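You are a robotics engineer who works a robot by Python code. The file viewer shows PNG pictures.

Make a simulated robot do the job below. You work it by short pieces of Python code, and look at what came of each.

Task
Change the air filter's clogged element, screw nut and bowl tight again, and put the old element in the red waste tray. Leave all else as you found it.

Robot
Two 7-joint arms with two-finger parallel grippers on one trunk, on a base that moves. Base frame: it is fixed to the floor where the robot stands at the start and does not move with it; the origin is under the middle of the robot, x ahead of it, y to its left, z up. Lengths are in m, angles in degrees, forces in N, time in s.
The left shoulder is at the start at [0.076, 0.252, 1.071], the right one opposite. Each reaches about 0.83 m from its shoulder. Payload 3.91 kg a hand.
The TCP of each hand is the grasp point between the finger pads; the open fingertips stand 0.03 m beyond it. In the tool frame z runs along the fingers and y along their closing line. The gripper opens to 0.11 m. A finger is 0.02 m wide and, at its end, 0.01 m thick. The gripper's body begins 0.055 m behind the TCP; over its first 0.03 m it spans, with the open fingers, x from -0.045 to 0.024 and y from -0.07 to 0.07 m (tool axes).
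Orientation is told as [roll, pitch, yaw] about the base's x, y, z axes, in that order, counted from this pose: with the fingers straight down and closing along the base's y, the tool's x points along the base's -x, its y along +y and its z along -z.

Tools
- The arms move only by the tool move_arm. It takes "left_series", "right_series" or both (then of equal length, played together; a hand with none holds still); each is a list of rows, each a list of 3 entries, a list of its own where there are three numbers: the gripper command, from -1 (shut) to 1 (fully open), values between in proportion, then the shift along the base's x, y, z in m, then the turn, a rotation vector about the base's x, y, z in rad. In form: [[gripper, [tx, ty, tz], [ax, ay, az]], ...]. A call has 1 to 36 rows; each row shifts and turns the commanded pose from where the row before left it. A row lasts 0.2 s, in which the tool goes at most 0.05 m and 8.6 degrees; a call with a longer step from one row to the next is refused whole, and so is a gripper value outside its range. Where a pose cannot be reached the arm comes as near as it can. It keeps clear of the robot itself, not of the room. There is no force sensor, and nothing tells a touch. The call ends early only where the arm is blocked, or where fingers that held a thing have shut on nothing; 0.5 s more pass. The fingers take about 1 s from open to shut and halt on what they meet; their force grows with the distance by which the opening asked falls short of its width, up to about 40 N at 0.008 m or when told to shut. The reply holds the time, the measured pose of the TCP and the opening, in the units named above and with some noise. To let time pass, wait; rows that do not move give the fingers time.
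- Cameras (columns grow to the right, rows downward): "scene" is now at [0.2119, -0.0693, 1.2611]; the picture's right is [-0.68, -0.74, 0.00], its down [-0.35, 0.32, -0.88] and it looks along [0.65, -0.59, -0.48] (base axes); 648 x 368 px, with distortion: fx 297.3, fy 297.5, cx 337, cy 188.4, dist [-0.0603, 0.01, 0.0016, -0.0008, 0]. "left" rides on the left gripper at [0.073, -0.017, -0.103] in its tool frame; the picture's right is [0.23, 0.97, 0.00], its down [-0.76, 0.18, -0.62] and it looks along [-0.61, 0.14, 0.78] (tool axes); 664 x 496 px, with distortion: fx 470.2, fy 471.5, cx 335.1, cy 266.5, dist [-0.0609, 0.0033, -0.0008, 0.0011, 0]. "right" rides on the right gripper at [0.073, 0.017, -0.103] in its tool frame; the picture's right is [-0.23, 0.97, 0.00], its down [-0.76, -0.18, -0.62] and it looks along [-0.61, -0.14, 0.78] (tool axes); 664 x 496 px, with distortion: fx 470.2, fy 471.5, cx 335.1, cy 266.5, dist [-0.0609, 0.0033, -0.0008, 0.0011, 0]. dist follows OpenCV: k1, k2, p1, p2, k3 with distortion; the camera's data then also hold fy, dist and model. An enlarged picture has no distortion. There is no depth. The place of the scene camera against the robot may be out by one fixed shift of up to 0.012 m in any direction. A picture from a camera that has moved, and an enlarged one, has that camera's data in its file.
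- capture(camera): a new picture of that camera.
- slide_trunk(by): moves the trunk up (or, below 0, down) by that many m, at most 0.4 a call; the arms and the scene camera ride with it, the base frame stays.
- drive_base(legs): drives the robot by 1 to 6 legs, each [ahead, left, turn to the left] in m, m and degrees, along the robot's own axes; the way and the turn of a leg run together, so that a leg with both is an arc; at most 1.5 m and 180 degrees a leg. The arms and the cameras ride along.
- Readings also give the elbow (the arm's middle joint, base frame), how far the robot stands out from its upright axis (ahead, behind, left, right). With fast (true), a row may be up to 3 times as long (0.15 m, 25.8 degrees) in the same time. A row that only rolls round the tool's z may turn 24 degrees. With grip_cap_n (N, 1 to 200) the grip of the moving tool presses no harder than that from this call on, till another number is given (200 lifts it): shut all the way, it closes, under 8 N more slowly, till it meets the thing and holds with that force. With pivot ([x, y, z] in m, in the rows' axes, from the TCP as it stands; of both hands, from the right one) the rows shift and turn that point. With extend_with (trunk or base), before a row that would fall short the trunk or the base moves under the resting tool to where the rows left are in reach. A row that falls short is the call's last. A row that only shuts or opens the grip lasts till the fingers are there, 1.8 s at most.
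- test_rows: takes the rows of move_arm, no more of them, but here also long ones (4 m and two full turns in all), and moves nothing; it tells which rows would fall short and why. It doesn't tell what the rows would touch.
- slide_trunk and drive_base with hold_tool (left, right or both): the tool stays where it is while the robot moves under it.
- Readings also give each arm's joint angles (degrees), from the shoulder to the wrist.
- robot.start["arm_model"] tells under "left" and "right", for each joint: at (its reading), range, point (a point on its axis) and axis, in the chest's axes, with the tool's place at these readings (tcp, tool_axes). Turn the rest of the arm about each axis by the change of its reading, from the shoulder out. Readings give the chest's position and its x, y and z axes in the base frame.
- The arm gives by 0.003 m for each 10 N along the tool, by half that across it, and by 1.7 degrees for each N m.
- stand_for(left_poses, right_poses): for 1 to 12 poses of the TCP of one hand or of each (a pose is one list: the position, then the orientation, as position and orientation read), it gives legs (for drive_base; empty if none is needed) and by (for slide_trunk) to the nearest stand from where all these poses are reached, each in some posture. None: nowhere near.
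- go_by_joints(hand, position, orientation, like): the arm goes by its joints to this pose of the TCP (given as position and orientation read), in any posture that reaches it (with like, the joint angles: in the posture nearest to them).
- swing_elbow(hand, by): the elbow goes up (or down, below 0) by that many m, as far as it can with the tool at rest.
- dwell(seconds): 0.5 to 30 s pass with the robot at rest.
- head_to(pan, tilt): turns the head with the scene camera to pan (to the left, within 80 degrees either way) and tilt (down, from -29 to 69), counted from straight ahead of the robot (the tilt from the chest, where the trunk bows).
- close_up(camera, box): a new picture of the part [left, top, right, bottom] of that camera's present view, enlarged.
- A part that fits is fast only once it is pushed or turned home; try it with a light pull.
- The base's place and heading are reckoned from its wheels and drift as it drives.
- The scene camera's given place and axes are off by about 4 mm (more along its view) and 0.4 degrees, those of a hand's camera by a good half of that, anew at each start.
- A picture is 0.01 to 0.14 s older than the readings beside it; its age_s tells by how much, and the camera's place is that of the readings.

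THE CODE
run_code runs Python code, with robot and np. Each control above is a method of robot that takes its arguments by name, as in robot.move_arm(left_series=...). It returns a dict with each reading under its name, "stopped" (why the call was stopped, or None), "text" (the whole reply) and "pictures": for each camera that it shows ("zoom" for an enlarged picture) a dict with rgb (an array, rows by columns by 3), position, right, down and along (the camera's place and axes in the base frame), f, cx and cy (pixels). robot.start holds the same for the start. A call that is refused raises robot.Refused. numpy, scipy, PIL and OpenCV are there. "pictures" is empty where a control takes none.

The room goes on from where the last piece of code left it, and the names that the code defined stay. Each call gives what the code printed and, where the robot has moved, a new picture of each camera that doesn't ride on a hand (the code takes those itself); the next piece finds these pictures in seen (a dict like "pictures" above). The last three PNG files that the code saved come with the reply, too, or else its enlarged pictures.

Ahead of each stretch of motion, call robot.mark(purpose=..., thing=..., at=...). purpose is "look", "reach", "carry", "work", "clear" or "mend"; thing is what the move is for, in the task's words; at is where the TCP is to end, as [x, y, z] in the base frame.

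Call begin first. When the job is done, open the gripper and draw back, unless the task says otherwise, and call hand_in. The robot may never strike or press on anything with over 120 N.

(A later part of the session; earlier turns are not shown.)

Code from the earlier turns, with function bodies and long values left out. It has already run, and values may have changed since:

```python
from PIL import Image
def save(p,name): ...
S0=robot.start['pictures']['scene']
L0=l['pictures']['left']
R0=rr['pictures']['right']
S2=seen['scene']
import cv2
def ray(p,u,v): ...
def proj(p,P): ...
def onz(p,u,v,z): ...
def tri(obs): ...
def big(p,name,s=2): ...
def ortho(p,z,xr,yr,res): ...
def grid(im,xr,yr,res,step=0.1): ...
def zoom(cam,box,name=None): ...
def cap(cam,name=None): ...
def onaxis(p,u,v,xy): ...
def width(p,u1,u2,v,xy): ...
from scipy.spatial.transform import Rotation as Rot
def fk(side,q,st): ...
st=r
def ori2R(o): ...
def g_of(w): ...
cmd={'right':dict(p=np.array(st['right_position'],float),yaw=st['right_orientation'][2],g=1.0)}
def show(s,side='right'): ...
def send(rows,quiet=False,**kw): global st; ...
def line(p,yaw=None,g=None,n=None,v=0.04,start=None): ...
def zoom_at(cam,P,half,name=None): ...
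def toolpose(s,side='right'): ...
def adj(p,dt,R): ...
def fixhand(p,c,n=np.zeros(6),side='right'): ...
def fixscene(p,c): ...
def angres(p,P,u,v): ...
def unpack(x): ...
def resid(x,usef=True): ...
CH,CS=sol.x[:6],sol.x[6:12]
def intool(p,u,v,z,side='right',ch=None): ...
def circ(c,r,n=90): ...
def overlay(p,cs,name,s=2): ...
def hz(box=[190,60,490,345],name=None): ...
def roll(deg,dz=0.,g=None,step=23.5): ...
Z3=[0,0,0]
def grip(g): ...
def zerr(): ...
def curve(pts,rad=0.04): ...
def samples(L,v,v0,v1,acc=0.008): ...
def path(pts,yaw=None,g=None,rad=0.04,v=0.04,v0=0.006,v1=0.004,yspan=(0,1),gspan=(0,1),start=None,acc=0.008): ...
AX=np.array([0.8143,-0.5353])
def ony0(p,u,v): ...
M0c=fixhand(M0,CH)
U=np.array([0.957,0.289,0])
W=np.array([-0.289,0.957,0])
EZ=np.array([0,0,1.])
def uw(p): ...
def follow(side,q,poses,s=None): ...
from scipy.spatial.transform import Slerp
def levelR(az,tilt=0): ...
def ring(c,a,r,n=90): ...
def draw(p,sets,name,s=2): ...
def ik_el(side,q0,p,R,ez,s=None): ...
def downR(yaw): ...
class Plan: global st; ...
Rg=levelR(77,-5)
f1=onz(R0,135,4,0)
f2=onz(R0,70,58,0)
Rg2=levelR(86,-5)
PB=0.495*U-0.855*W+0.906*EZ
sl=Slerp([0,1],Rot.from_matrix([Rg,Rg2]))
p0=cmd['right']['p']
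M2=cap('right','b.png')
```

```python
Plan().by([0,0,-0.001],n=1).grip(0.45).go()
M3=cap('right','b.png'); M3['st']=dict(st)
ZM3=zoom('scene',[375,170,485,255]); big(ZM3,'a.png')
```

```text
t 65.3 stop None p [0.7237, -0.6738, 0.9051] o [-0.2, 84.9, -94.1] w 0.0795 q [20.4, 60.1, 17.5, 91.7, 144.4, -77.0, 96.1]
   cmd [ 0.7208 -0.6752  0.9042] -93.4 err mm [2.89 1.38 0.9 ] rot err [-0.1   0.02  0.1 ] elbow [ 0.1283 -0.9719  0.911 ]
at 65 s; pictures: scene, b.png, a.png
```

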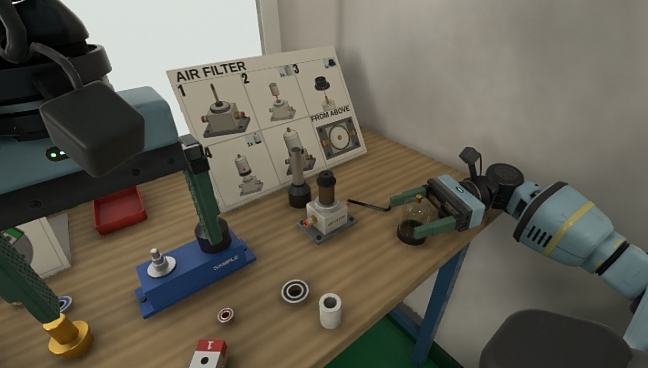

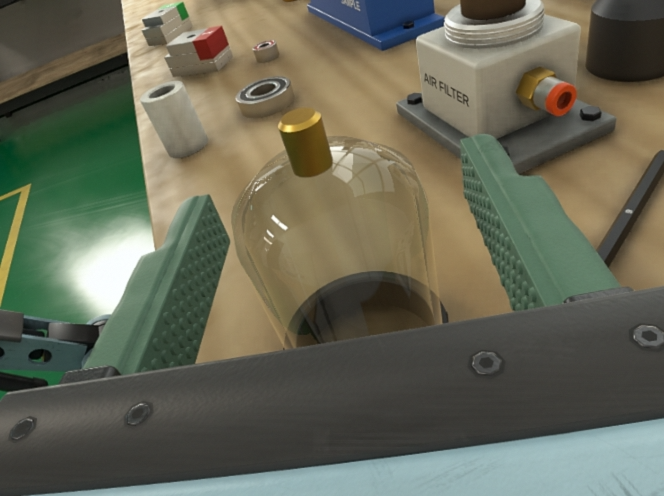

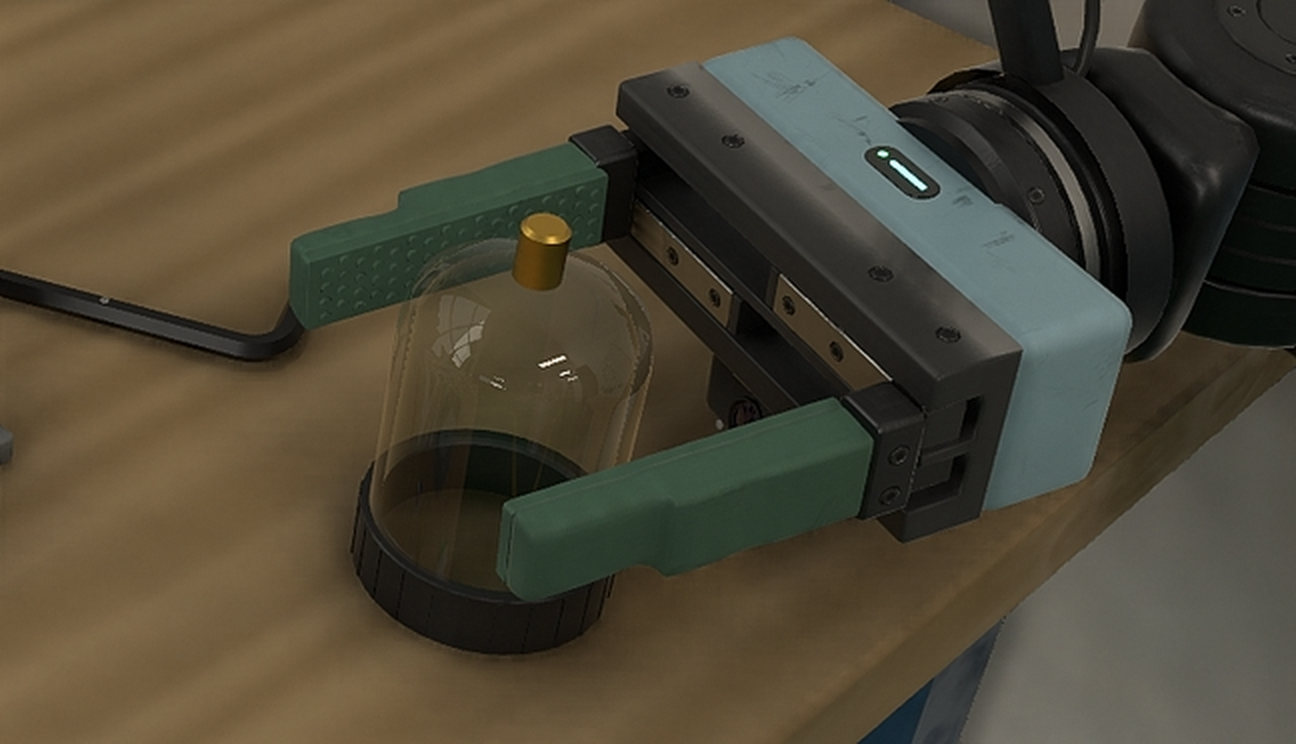

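```python
Bt,e=tri([(fixscene(ZM3,CS),273,113.5),(fixhand(M3,CH),299,116)]); print('bowl top',Bt,e,st['robot x, y, heading'])
BOWL=Bt[:2]
cmd['right']['p']=cmd['right']['p']+np.array([0.0022,0.0005,0.0005])
robot.mark(purpose='reach',thing='nut',at=[0.8143,-0.5353,0.9875])
p0=cmd['right']['p']
P=Plan().pathR([p0+0.14*EZ,np.r_[AX,1.05],np.r_[AX,1.01]],downR(-112),g=-0.1,rad=[0.05,0.02],rspan=(0.17,0.95),gspan=(0.6,0.9),yaw=-112)
P.test().go()
N0=hz([170,20,510,300]); overlay(fixhand(N0,CH),[(np.r_[AX,0.9685],0.0132),(np.r_[AX,0.9685],0.0035),(np.r_[AX,0.9562],0.0175),(np.r_[AX,0.9105],0.0215)],'b.png')
```

```text
bowl top [ 0.7226 -0.6735  0.9443] [0.00031458414615839536, 0.0003145841461583355] [0.1768, -0.3914, 16.9]
14 rows; grip [0.45, 0.45, 0.45, 0.45, 0.45, 0.45, 0.45, 0.45, 0.37, 0.24, 0.11, -0.02, -0.1, -0.1]
every row is in reach
t 68.5 stop None p [0.8155, -0.5349, 1.0122] o [-0.1, -0.3, -112.1] w 0.0497 q [-13.5, 142.4, 39.7, 84.0, 126.6, -78.1, 155.6]
   cmd [ 0.8143 -0.5353  1.01  ] -112 err mm [1.2 0.4 2.2] rot err [-0.24  0.21 -0.1 ] elbow [ 0.3412 -0.8654  1.2488]
at 69 s; pictures: scene, b.png
```

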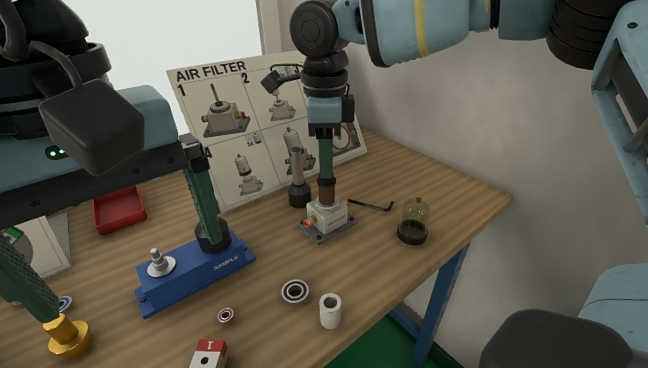

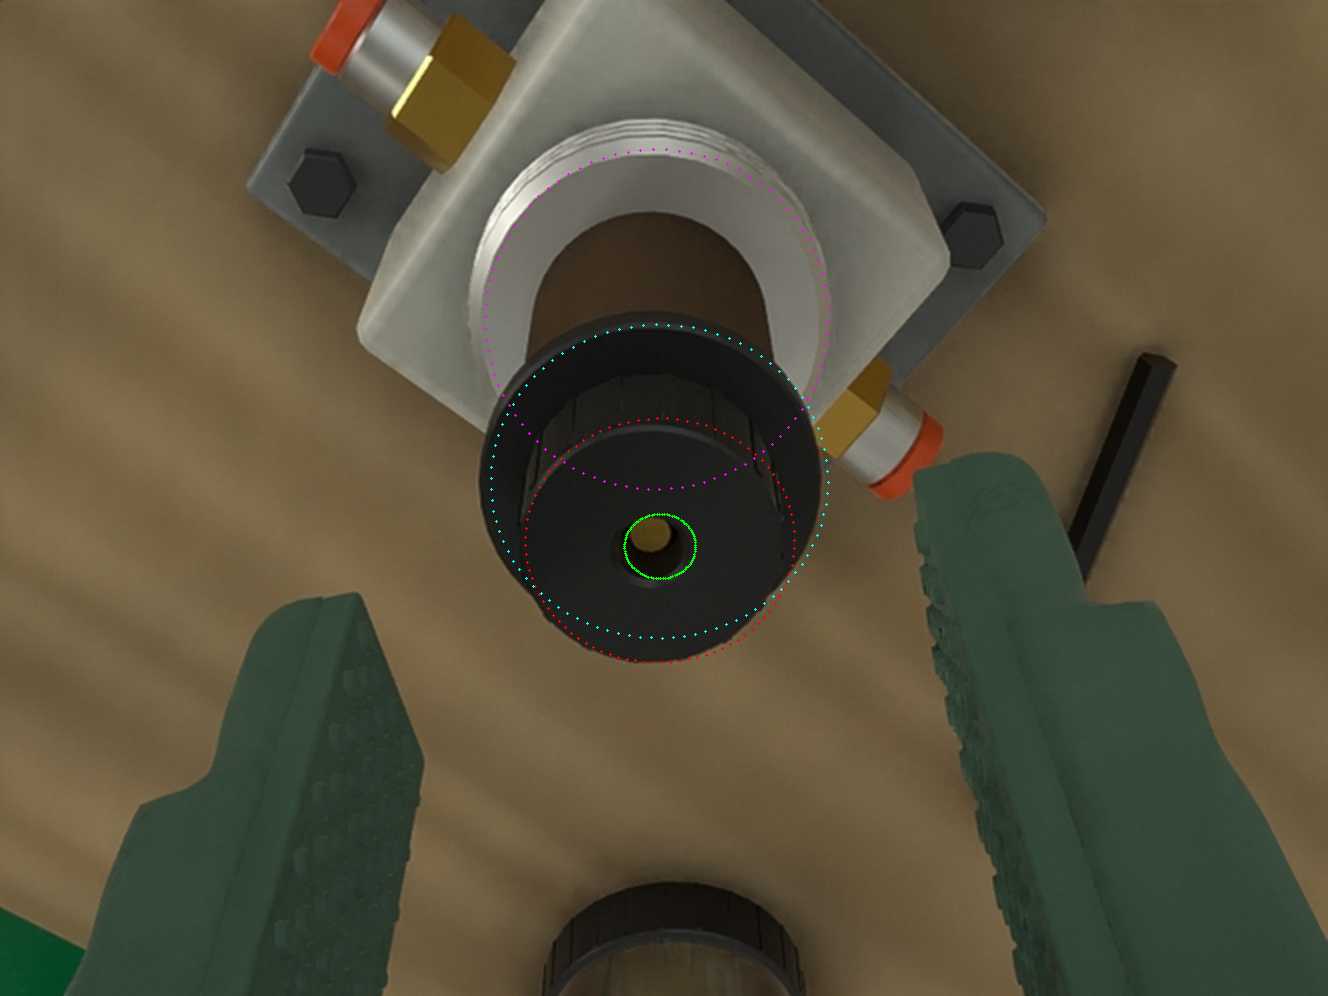

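```python
Pn,off=intool(N0,651/2,548/2,0.9685); print(Pn,off)
d=Pn-np.array(st['right_position']); print(d)
cmd['right']['p']=np.array([AX[0]-d[0],AX[1]-d[1],1.0115])
P=Plan().path([np.r_[AX,0.988]],g=-0.3)
P.rows[0][2][0]+=float(np.radians(0.15)); P.rows[0][2][1]-=float(np.radians(0.15))
P.go()
N1=hz([220,90,470,290]); overlay(fixhand(N1,CH),[(np.r_[AX,0.9685],0.0132),(np.r_[AX,0.9685],0.0035),(np.r_[AX,0.9562],0.0175),(np.r_[st['right_position'][:2],0.9685],0.001)],'b.png')
ZN1=zoom('scene',[280,160,374,214],'c.png')
```

```text
[ 0.8135 -0.5349  0.9685] [-0.0006 -0.0018  0.0437]
[-0.002  -0.     -0.0437]
t 69.5 stop None p [0.8118, -0.537, 0.9858] o [-0.1, 0.2, -112.2] w 0.0386 q [-14.8, 141.5, 38.7, 86.7, 125.2, -74.4, 156.8]
   cmd [ 0.8143 -0.5353  0.988 ] -112.0 err mm [-2.5 -1.7 -2.2] rot err [ 0.22  0.02 -0.2 ] elbow [ 0.3447 -0.869   1.2398]
at 70 s; pictures: scene, b.png, c.png
```

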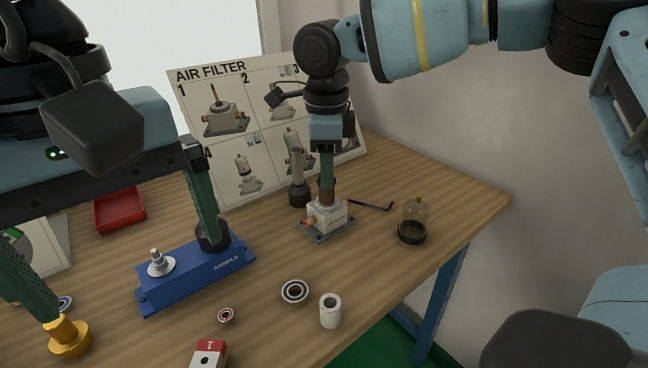

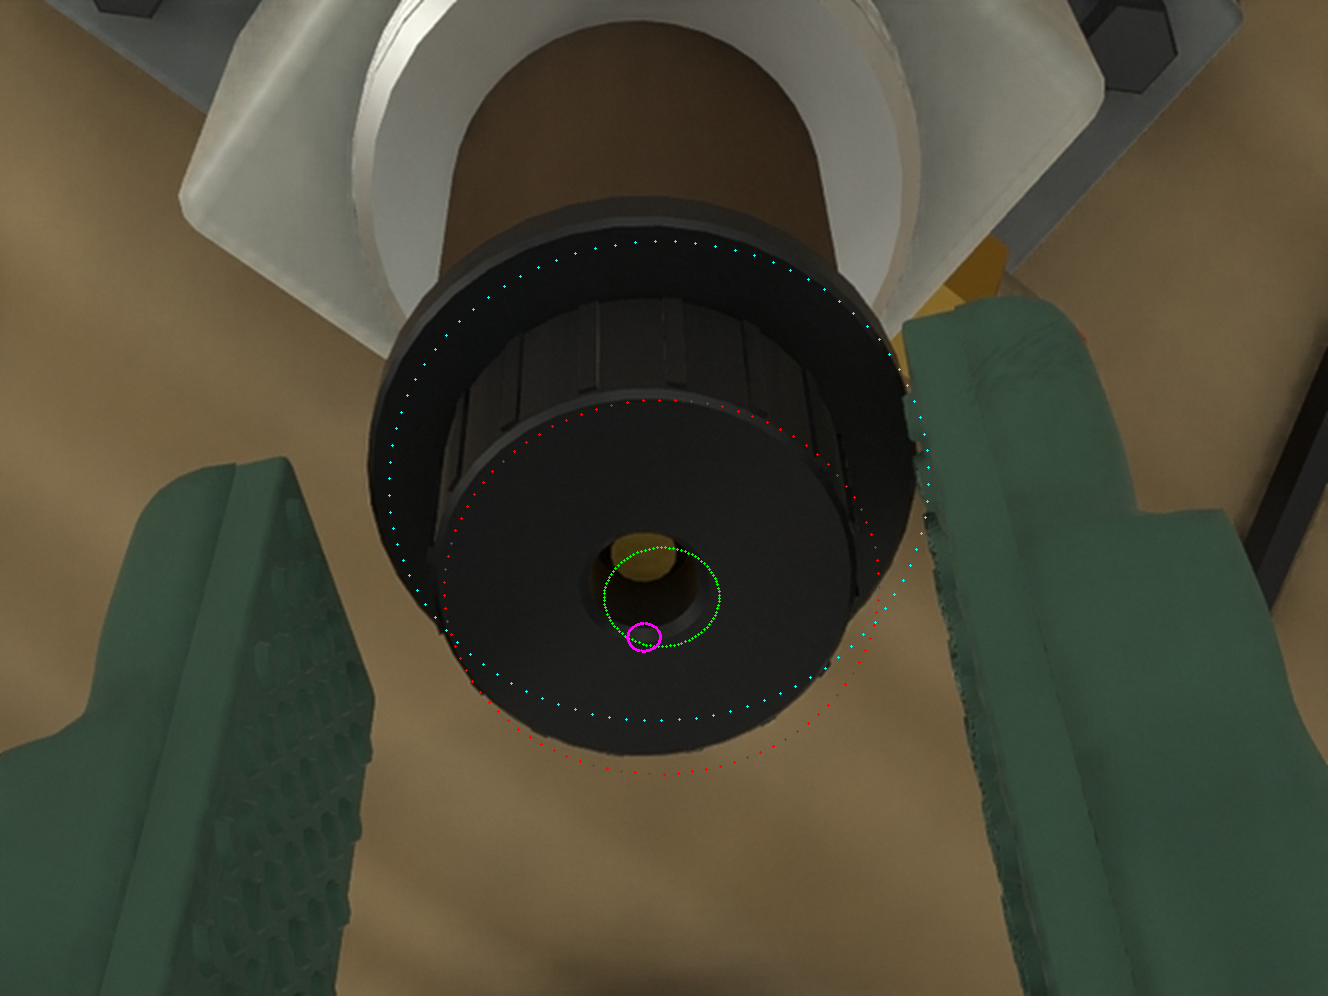

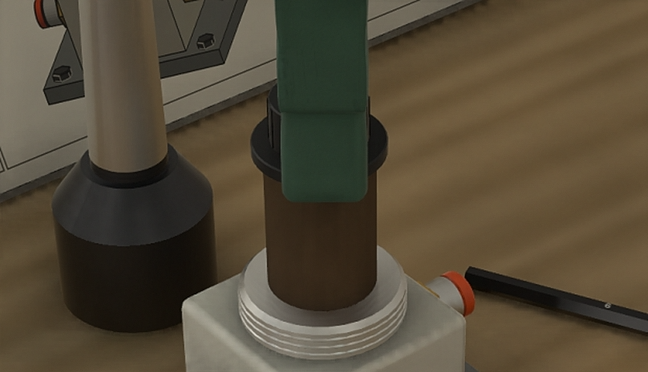

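```python
for z in (0.9685,0.967): print(intool(N1,642/2,586/2,z))
cmd['right']['p']=np.array([0.8126,-0.5368,0.9863])
AX=np.array([0.8139,-0.5350])
Plan().line(np.r_[AX,0.9875],n=1).grip(-1).go()
N2=hz([220,90,470,290]); overlay(fixhand(N2,CH),[(np.r_[AX,0.9675],0.0132),(np.r_[AX,0.9675],0.0035),(np.r_[AX,0.9552],0.0175),(np.r_[st['right_position'][:2],0.9675],0.001)],'a.png')
ZN2=zoom('scene',[280,160,374,214],'c.png')
robot.mark(purpose='work',thing='nut',at=[0.8139,-0.535,0.99])
if 0.022<st['right_grip_width']<0.029:
    Plan().line(cmd['right']['p']+0.0002*EZ,-88).go()
    N3=hz([220,90,470,290],'b.png')
```

```text
(array([ 0.8138, -0.534 ,  0.9685]), array([0.0035, 0.0007, 0.0173]))
(array([ 0.8133, -0.5347,  0.967 ]), array([0.0026, 0.0005, 0.0188]))
t 70.2 stop None p [0.8137, -0.535, 0.9879] o [0.2, 0.2, -112.1] w 0.0245 q [-14.9, 141.8, 38.8, 86.2, 125.2, -74.4, 156.8]
   cmd [ 0.8139 -0.535   0.9875] -112.0 err mm [-0.2  0.   0.4] rot err [ 0.11 -0.26 -0.1 ] elbow [ 0.3475 -0.8641  1.2431]
t 71.2 stop None p [0.8137, -0.535, 0.988] o [0.1, 0.1, -88.2] w 0.0245 q [-18.6, 138.9, 45.9, 86.0, 120.4, -78.4, 135.2]
   cmd [ 0.8139 -0.535   0.9877] -88.0 err mm [-0.2  0.   0.3] rot err [ 0.1 -0.1 -0.2] elbow [ 0.349  -0.8769  1.224 ]
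at 71 s; pictures: scene, a.png, c.png, b.png
```

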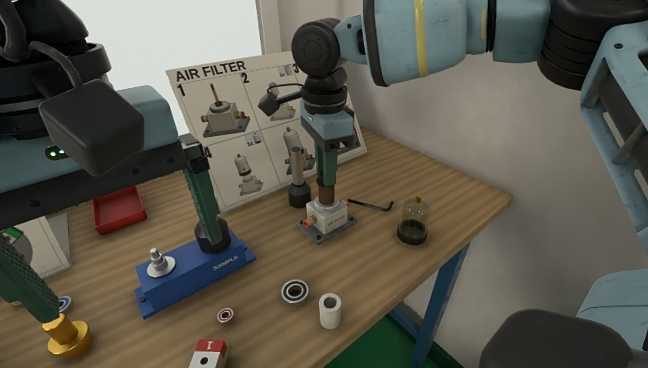

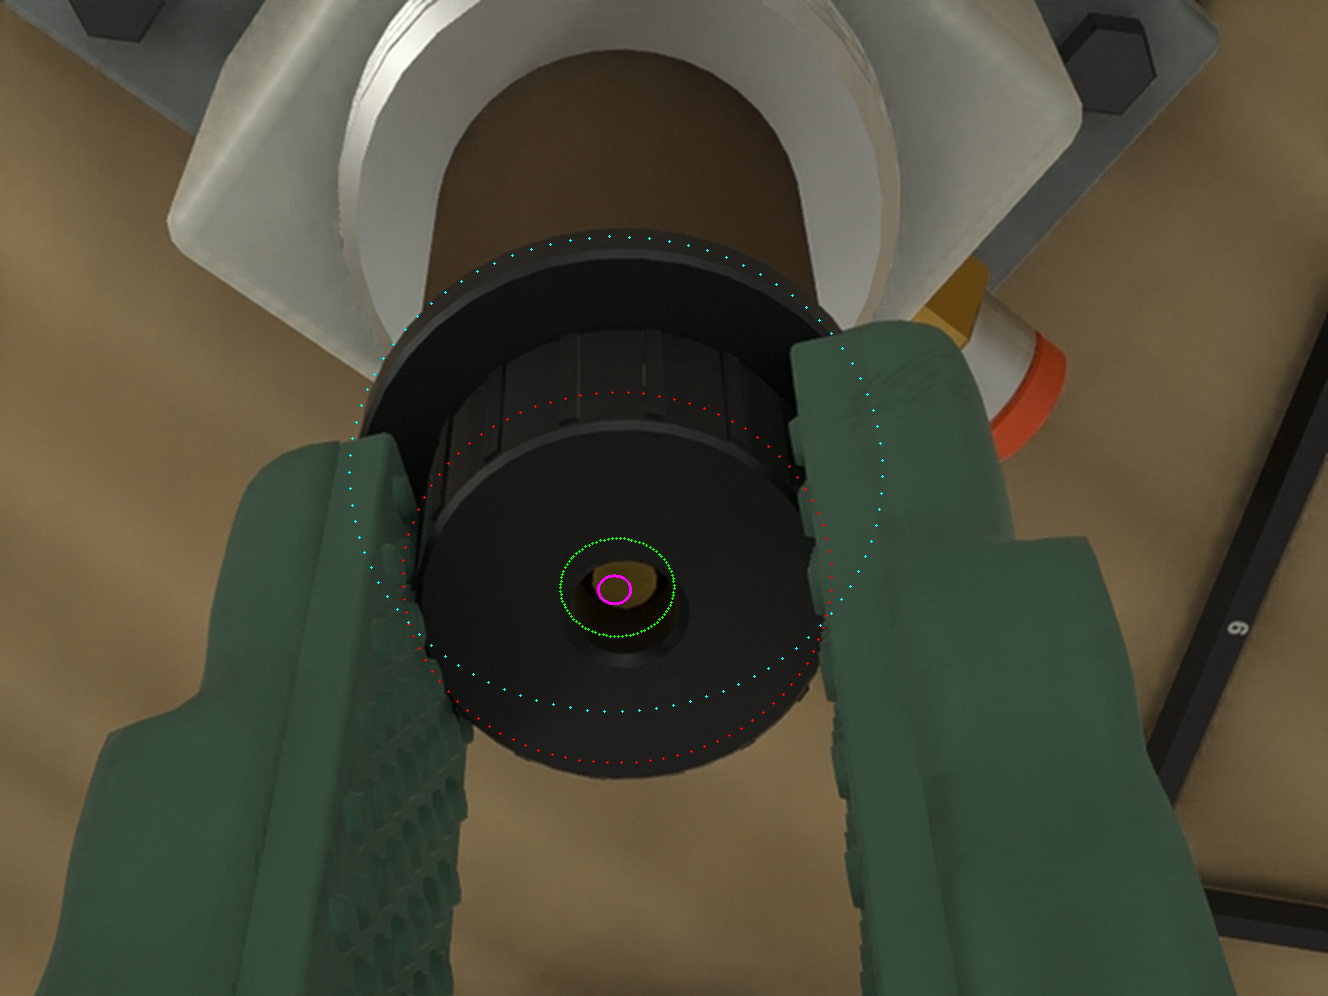

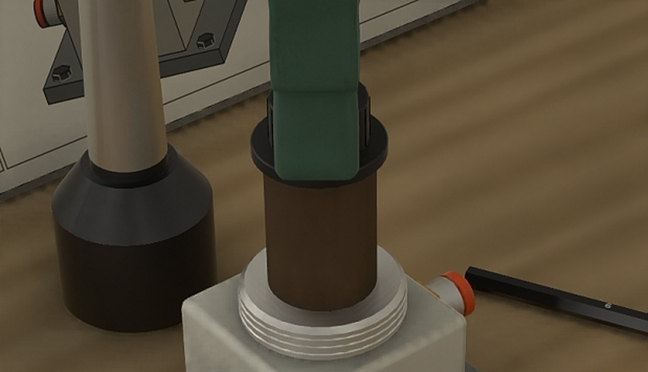

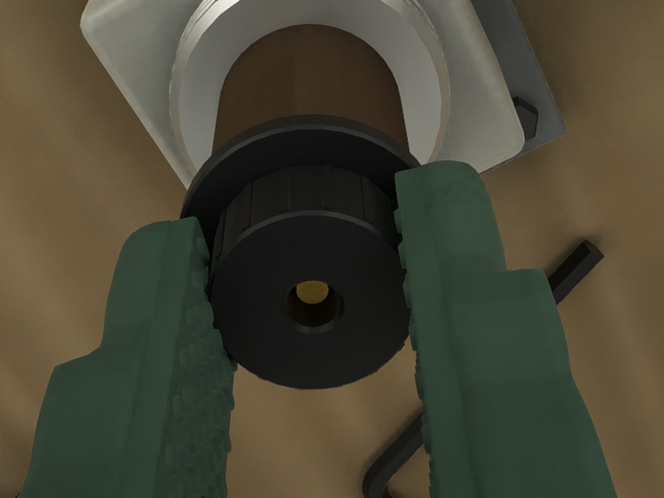

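```python
Plan().roll(299,0.0025).go(); nut_turn=323
N4=hz([220,90,470,290],'b.png'); ZN4=zoom('scene',[280,160,374,214],'c.png')
def bright(a,k=3): return np.clip(a.astype(float)*k,0,255).astype(np.uint8)
Image.fromarray(np.hstack([bright(n['rgb'][90:400,170:450]) for n in (N2,N3,N4)])).resize((1680,620)).save('a.png')
```

```text
t 74.1 stop None p [0.8137, -0.5357, 0.9883] o [0.1, -0.1, -149.3] w 0.0245 q [-35.8, 131.9, 74.6, 85.9, 104.5, -92.7, -157.8]
   cmd [ 0.8139 -0.535   0.9902] 211.0 err mm [-0.2 -0.7 -1.9] rot err [-0.14  0.03 -0.3 ] elbow [ 0.3609 -0.9012  1.1574]
at 74 s; pictures: scene, b.png, c.png, a.png
```

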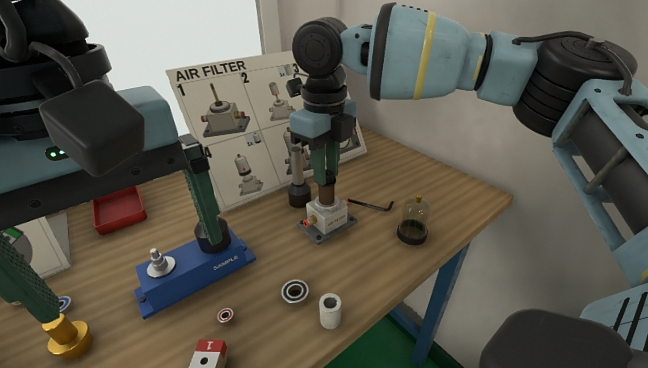

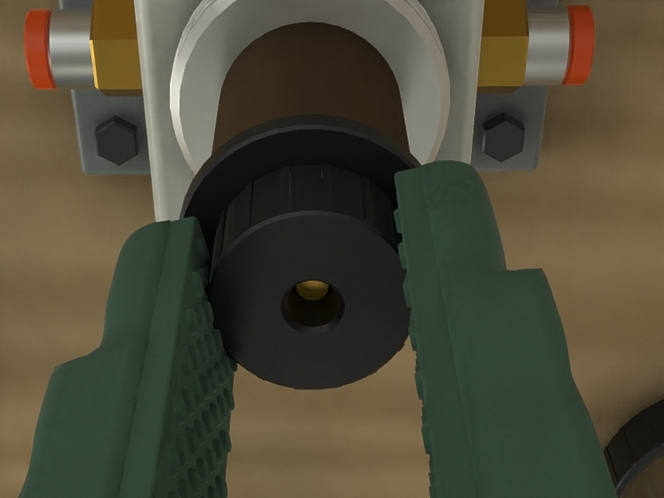

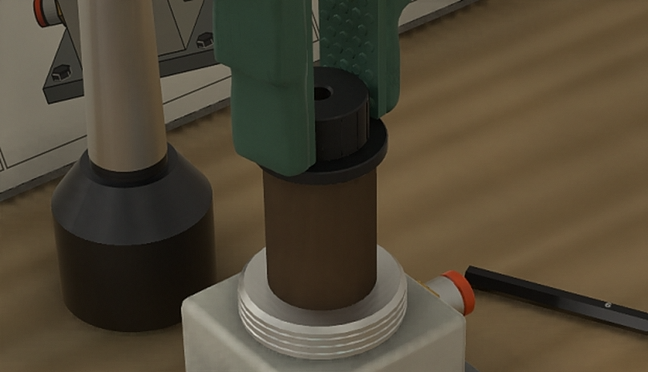

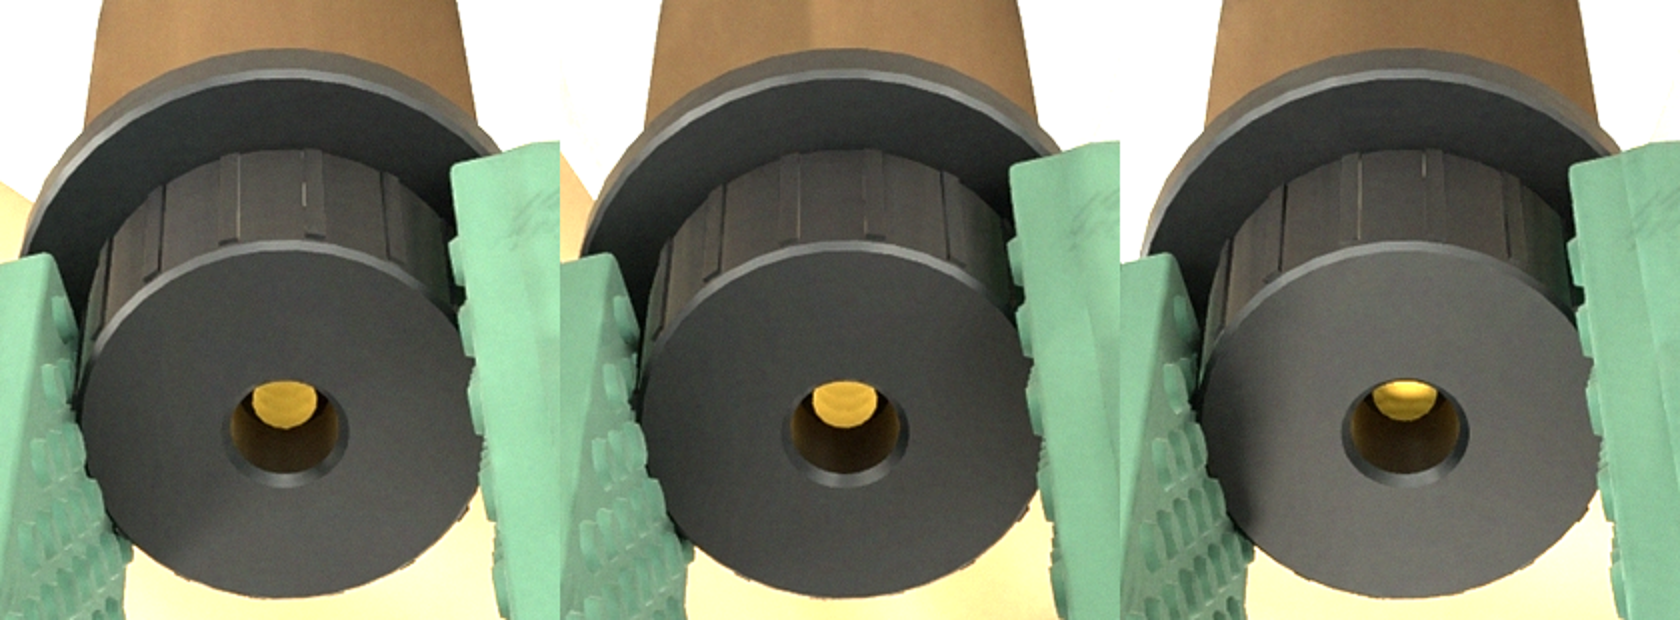

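```python
NS=[]
def nut_stroke():
    global nut_turn
    z0=0.9875+nut_turn/360*0.001
    P=Plan().line(np.r_[AX,z0+0.0003],n=1).grip(-0.33).roll(-323,-0.0003).grip(-1).roll(323,0.003)
    P.go(); nut_turn+=323
    NS.append((hz([220,90,470,290]),zoom('scene',[280,160,374,214])))
for k in range(2):
    nut_stroke(); print(nut_turn,zerr())
    if zerr()>-1.0 or st['stopped']: break
Image.fromarray(np.hstack([bright(n[0]['rgb'][90:400,170:450],2) for n in NS])).resize((560*len(NS),620)).save('a.png'); save(NS[-1][1],'c.png')
```

```text
t 81.5 stop None p [0.815, -0.5349, 0.9902] o [0.2, 0.2, -149.2] w 0.0245 q [-35.0, 131.9, 73.5, 86.1, 104.9, -92.1, -158.0]
   cmd [ 0.8139 -0.535   0.9914] 211.0 err mm [ 1.1     0.1    -1.1972] rot err [-0.07 -0.27 -0.2 ] elbow [ 0.3609 -0.9032  1.1583]
646 -1.1972222222217388
t 89.2 stop None p [0.8159, -0.5333, 0.9896] o [0.0, 0.4, -148.7] w 0.0248 q [-36.5, 131.7, 75.7, 85.7, 104.0, -93.0, -158.4]
   cmd [ 0.8139 -0.535   0.9923] 211.0 err mm [ 2.      1.7    -2.6944] rot err [ 0.21 -0.34  0.3 ] elbow [ 0.3614 -0.8987  1.1555]
969 -2.6944444444438886
at 89 s; pictures: scene, a.png, c.png
```

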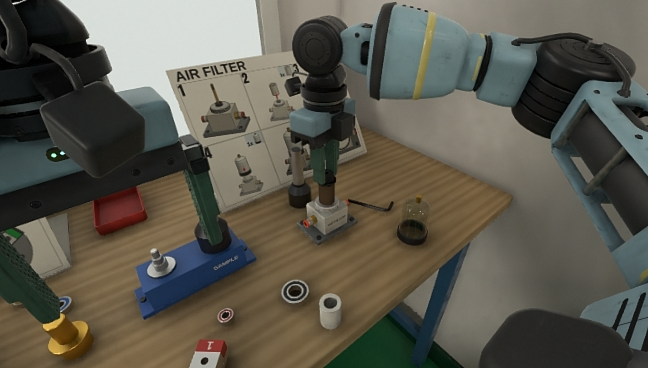

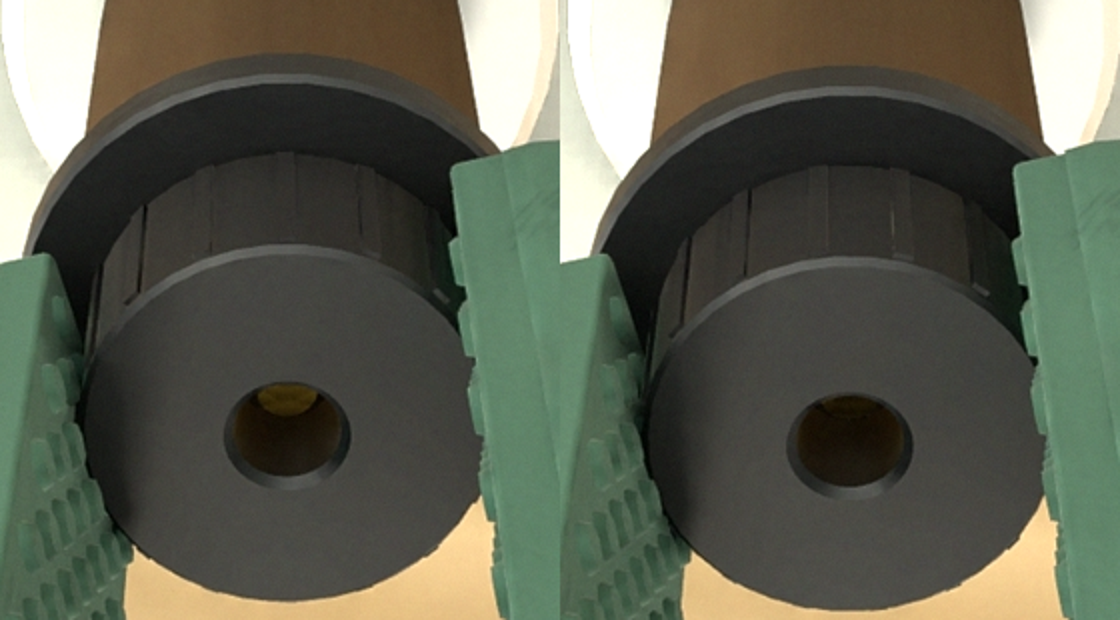

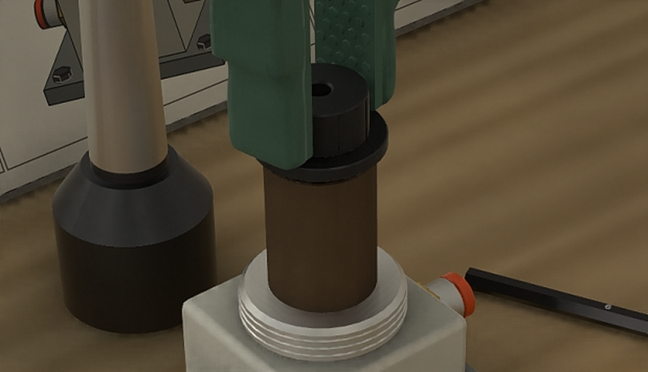

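```python
def nut_stroke(parts=(160,163)):
    global nut_turn
    z0=0.9875+nut_turn/360*0.0012
    P=Plan().line(np.r_[AX,z0+0.0003],n=1).grip(-0.33).roll(-112-cmd['right']['yaw'],-0.0003).grip(-1)
    for i,a in enumerate(parts):
        P=(P if i==0 else Plan()).roll(a,a/360*0.0012+(0.0025 if i==0 else 0)); P.go(); nut_turn+=a
        NS.append((hz([220,90,470,290]),zoom('scene',[280,160,374,214])))
        if zerr()>-1.0 or st['stopped']: break
nut_stroke(); print(nut_turn,zerr())
Image.fromarray(np.hstack([bright(n[0]['rgb'][0:400,170:450],2) for n in NS[-3:]])).resize((560*3,800)).save('a.png'); save(NS[-1][1],'c.png')
```

```text
t 95.1 stop None p [0.8132, -0.5355, 0.9946] o [0.0, 0.3, 48.1] w 0.0248 q [-27.4, 134.2, 62.4, 85.3, 111.3, -87.9, 2.5]
   cmd [ 0.8139 -0.535   0.9938] 48.0 err mm [-0.7    -0.5     0.8367] rot err [-0.22  0.2   0.1 ] elbow [ 0.3542 -0.8941  1.1874]
1129 0.836666666667707
at 95 s; pictures: scene, a.png, c.png
```

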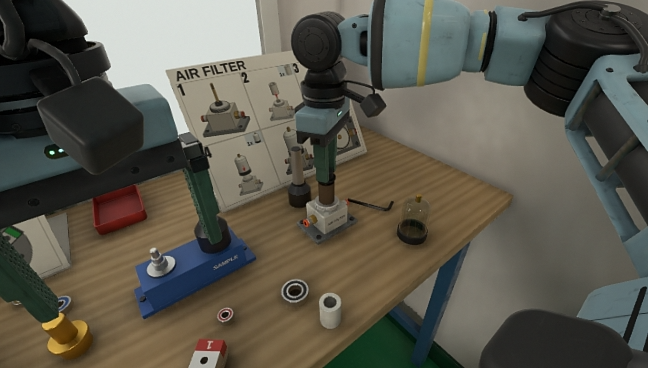

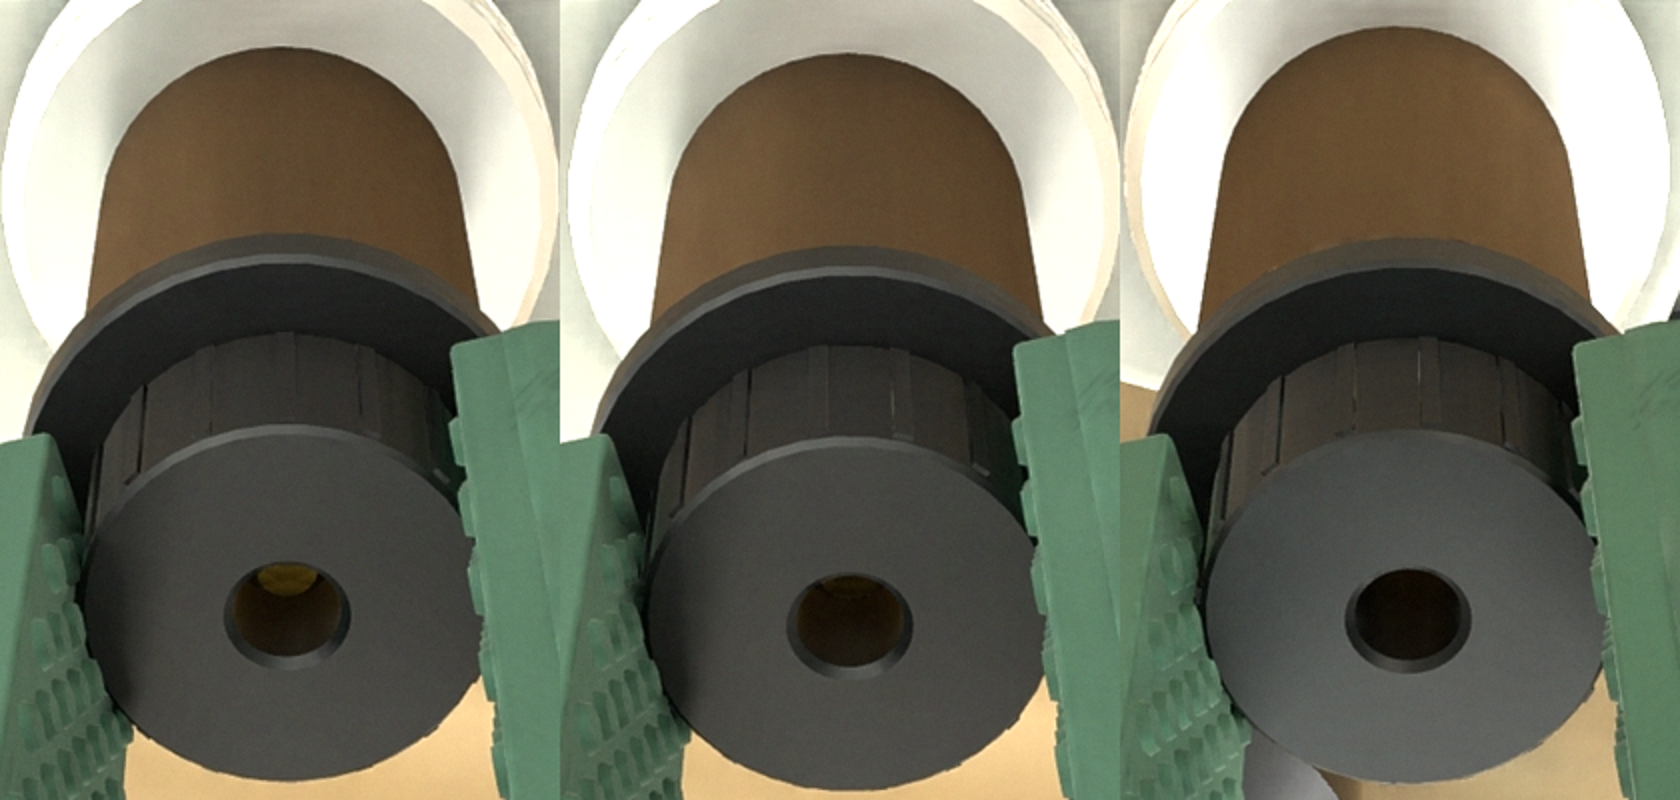

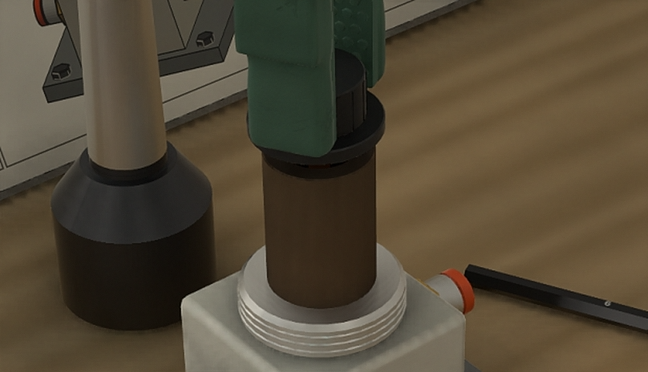

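```python
NUT=(0.495*U-0.742*W)[:2]; print(NUT)
robot.mark(purpose='carry',thing='nut',at=[float(NUT[0]),float(NUT[1]),0.888])
Plan().line(np.r_[AX,0.998],n=2).go()
if zerr()>-1.5:
    Plan().path([np.r_[AX,1.025]],v=0.012).go()
N5=hz([220,90,470,290],'b.png'); ZN5=zoom('scene',[280,145,374,215]); big(ZN5,'c.png')
def tiltR(az,dip):
    z=np.array([np.cos(np.radians(az))*np.cos(np.radians(dip)),np.sin(np.radians(az))*np.cos(np.radians(dip)),-np.sin(np.radians(dip))])
    y=np.array([-np.sin(np.radians(az)),np.cos(np.radians(az)),0]); return np.stack([np.cross(y,z),y,z],1)
print(st['left_position'],cmd['left']['p'])
for az,dip in ((-33,45),(-33,35),(-33,28)):
    R=tiltR(az,dip); p=np.r_[AX,0.936]-0.012*R[:,2]; p0=cmd['left']['p']
    sl=Slerp([0,1],Rot.from_matrix([cmd['left']['R'],R]))
    o=follow('left',st['left_joint angles'],[(p0+(p-p0)*f,sl(f).as_matrix()) for f in np.linspace(0,1,9)[1:]]+[(p+0.065*EZ,R)])
    for q,e,el,wr in o[-2:]: print(az,dip,np.round(q),round(e,1),el,wr)
```

```text
[ 0.6882 -0.567 ]
t 95.8 stop None p [0.8146, -0.5353, 0.9994] o [0.1, 0.2, 48.1] w 0.0248 q [-27.1, 134.4, 62.5, 85.0, 111.6, -88.3, 2.4]
   cmd [ 0.8139 -0.535   0.998 ] 48.0 err mm [ 0.7 -0.3  1.4] rot err [-0.08  0.21  0.1 ] elbow [ 0.3522 -0.8941  1.1888]
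t 96.9 stop None p [0.8136, -0.5338, 1.0238] o [0.2, 0.2, 47.9] w 0.0248 q [-25.0, 135.3, 63.0, 83.0, 113.3, -90.9, 1.7]
   cmd [ 0.8139 -0.535   1.025 ] 48.0 err mm [-0.3  1.2 -1.2] rot err [-0.01  0.28 -0.1 ] elbow [ 0.3545 -0.887   1.1986]
[0.5982, -0.2937, 1.0921] [ 0.5985 -0.2938  1.0917]
-33 45 [ 123.  -23.  -90.   54. -114.   50. -144.] 16.9 [ 0.5037 -0.191   1.0744] [ 0.684  -0.4415  1.0759]
-33 45 [ 132.  -23.  -90.   53. -103.   51. -146.] 18.8 [ 0.4995 -0.1923  1.1211] [ 0.6826 -0.44    1.1395]
-33 35 [ 118.  -22.  -89.   56. -128.   44. -136.] 0.0 [ 0.5039 -0.1882  1.0535] [ 0.6751 -0.445   1.0519]
-33 35 [ 125.  -23.  -84.   55. -122.   49. -141.] 0.0 [ 0.5034 -0.1901  1.0878] [ 0.6751 -0.445   1.1169]
-33 28 [ 117.  -20.  -91.   61. -140.   40. -125.] 0.0 [ 0.5058 -0.1735  1.0438] [ 0.6643 -0.4379  1.0308]
-33 28 [ 123.  -20.  -87.   62. -132.   43. -130.] 0.0 [ 0.5067 -0.173   1.0803] [ 0.6643 -0.4379  1.0958]
at 97 s; pictures: scene, b.png, c.png
```

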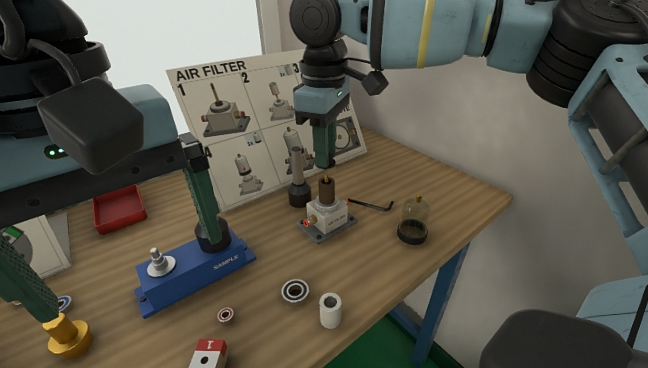

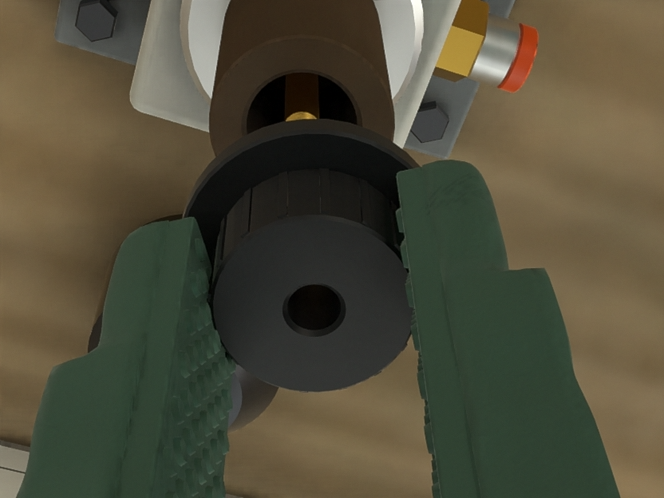

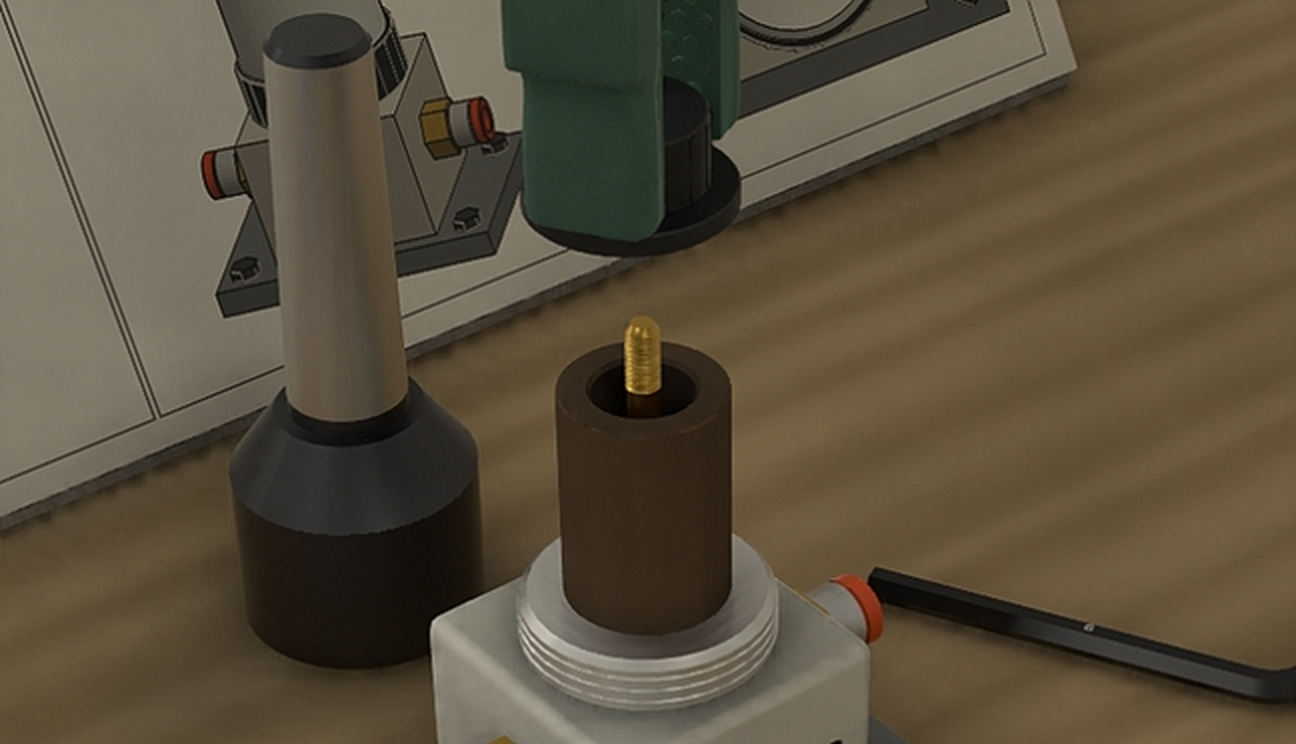

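```python
NUT=(0.55*U-0.985*W)[:2]; print(NUT, np.linalg.norm(NUT-BOWL))
pr=cmd['right']['p']; p0=cmd['left']['p']
for az,dip in ((-33,35),(-33,28),(-40,30),(-45,30),(-45,38)):
    R=tiltR(az,dip); p=np.r_[AX,0.936]-0.012*R[:,2]
    t=robot.test_rows(right_series=[[-1,(np.r_[NUT,1.02]-pr).tolist(),[0,0,-0.5]],[-1,[0,0,-0.13],Z3],[-1,Z3,Z3],[-1,Z3,Z3]],
        left_series=[[1,Z3,Z3],[1,(p-0.05*R[:,2]-p0).tolist(),Rot.from_matrix(R@cmd['left']['R'].T).as_rotvec().tolist()],[1,(0.05*R[:,2]).tolist(),Z3],[1,[0,0,0.07],Z3]])
    print(az,dip,t['text'])
S6=cap('scene'); S6c=fixscene(S6,CS)
ZT=zoom('scene',[40,170,200,290]); big(ZT,'a.png')
print('tray',[onz(S6c,u,v,0.875) for u,v in [(92,200),(136,186),(146,212),(97,228)]])
```

```text
[ 0.811  -0.7837] 0.14128603176293128
-33 35 left hand would fall short: row 3, 4 (row 3: the arm would meet the robot's body; short by 0.049 m and 0.0 degrees; no clear posture reaches the last pose from here; it does with the base -0.071 m ahead and -0.071 to the left; it does with the tool turned by [-16.0, -25.0, 0.0] degrees about the base axes; with extend_with the robot looks for a place from which the rows are in reach)
-33 28 left hand would fall short: row 3, 4 (row 3: the arm would meet the robot's body; short by 0.025 m and 0.0 degrees; no clear posture reaches the last pose from here; it does with the base -0.071 m ahead and -0.071 to the left; it does with the tool turned by [-10.0, -6.0, -9.0] degrees about the base axes; with extend_with the robot looks for a place from which the rows are in reach)
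-40 30 left hand would fall short: row 3, 4 (row 3: the arm would meet the robot's body; short by 0.017 m and 0.0 degrees; no clear posture reaches the last pose from here; it does with the base -0.071 m ahead and -0.071 to the left; it does with the tool turned by [-10.0, -11.0, 0.0] degrees about the base axes; with extend_with the robot looks for a place from which the rows are in reach)
-45 30 left hand would fall short: row 3, 4 (row 3: the arm would meet the robot's body; short by 0.011 m and 0.0 degrees; no clear posture reaches the last pose from here; it does with the base -0.071 m ahead and -0.071 to the left; it does with the tool turned by [-11.0, -11.0, 0.0] degrees about the base axes; with extend_with the robot looks for a place from which the rows are in reach)
-45 38 left hand would fall short: row 3, 4 (row 3: the arm would meet the robot's body; short by 0.034 m and 0.0 degrees; no clear posture reaches the last pose from here; it does with the base 0.0 m ahead and -0.1 to the left; it does with the tool turned by [-21.0, -21.0, 0.0] degrees about the base axes; with extend_with the robot looks for a place from which the rows are in reach)
tray [array([ 1.0506, -0.088 ,  0.875 ]), array([ 1.0724, -0.1722,  0.875 ]), array([ 0.9593, -0.2039,  0.875 ]), array([ 0.9426, -0.1195,  0.875 ])]
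at 97 s; pictures: scene, a.png
```

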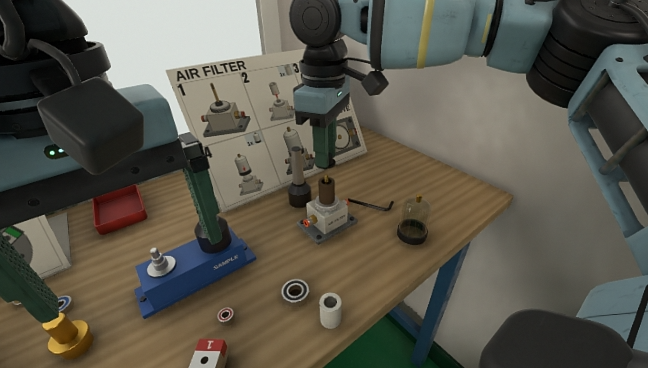

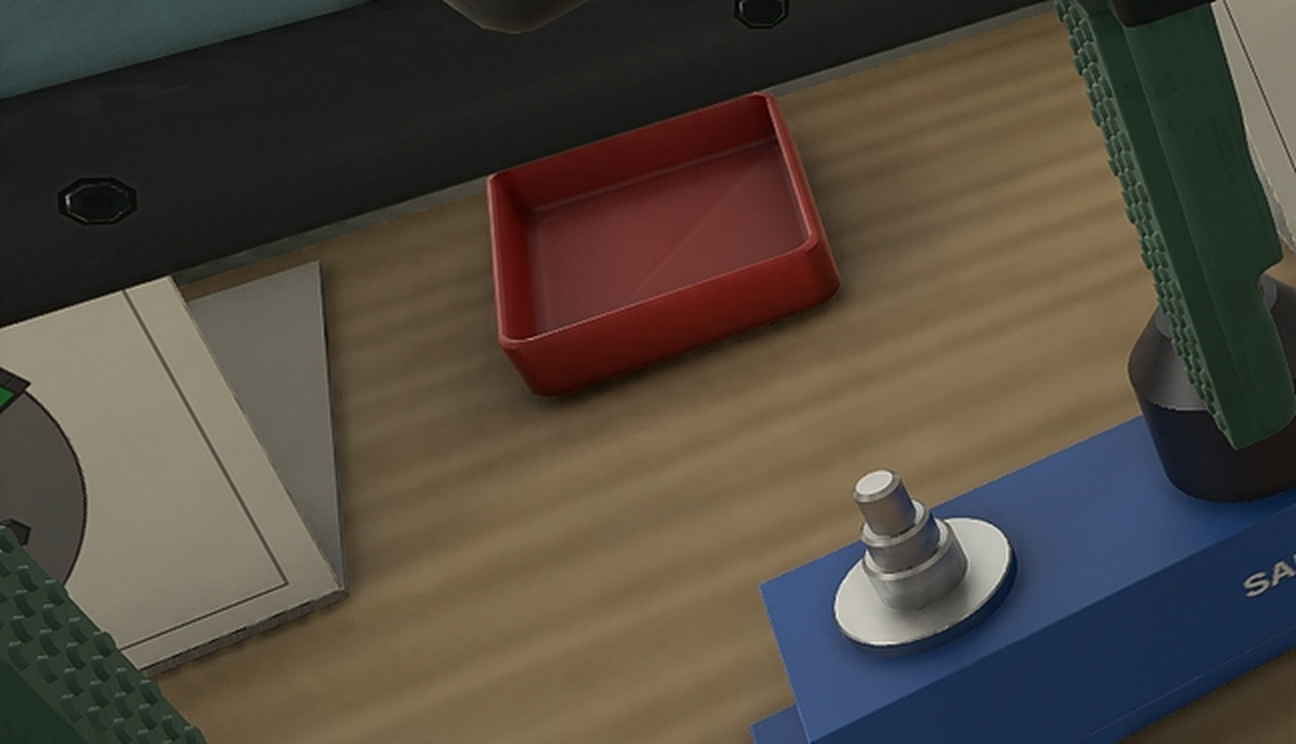

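```python
NUT=(0.485*U-0.768*W)[:2]; OLD=(0.48*U-0.693*W)[:2]; print(NUT,OLD,uw(Bt))
for az,dip in ((-35,45),(-45,45),(-55,45),(-55,35)):
    R=tiltR(az,dip); p=np.r_[OLD,0.88]-0.012*R[:,2]
    t=robot.test_rows(right_series=[[-1,[-0.05,-0.25,0.05],Z3],[-1,Z3,Z3],[-1,Z3,Z3],[-1,Z3,Z3]],
        left_series=[[1,Z3,Z3],[1,(p-0.06*R[:,2]-p0).tolist(),Rot.from_matrix(R@cmd['left']['R'].T).as_rotvec().tolist()],[1,(0.06*R[:,2]).tolist(),Z3],[1,[0,0.03,0.07],Z3]])
    print(az,dip,t['text'])
xr=(0.45,1.15);yr=(-0.85,0.05);res=0.0007
im=grid(ortho(S6c,0.852,xr,yr,res),xr,yr,res)
for c in (NUT,OLD): cv2.circle(im,(int((yr[1]-c[1])/res),int((xr[1]-c[0])/res)),int(0.017/res),(255,0,0),2)
Image.fromarray(im).save('a.png')
print('middle leg',uw(onz(L0,398,5,0)),uw(onz(R0,618,172,0)))
```

```text
[ 0.6861 -0.5948] [ 0.6596 -0.5245] [ 0.4969 -0.8534  0.9443]
-35 45 every row is in reach
-45 45 every row is in reach
-55 45 every row is in reach
-55 35 every row is in reach
middle leg [ 0.5277 -0.0179  0.    ] [1.0566 0.0072 0.    ]
at 97 s; pictures: scene, a.png
```

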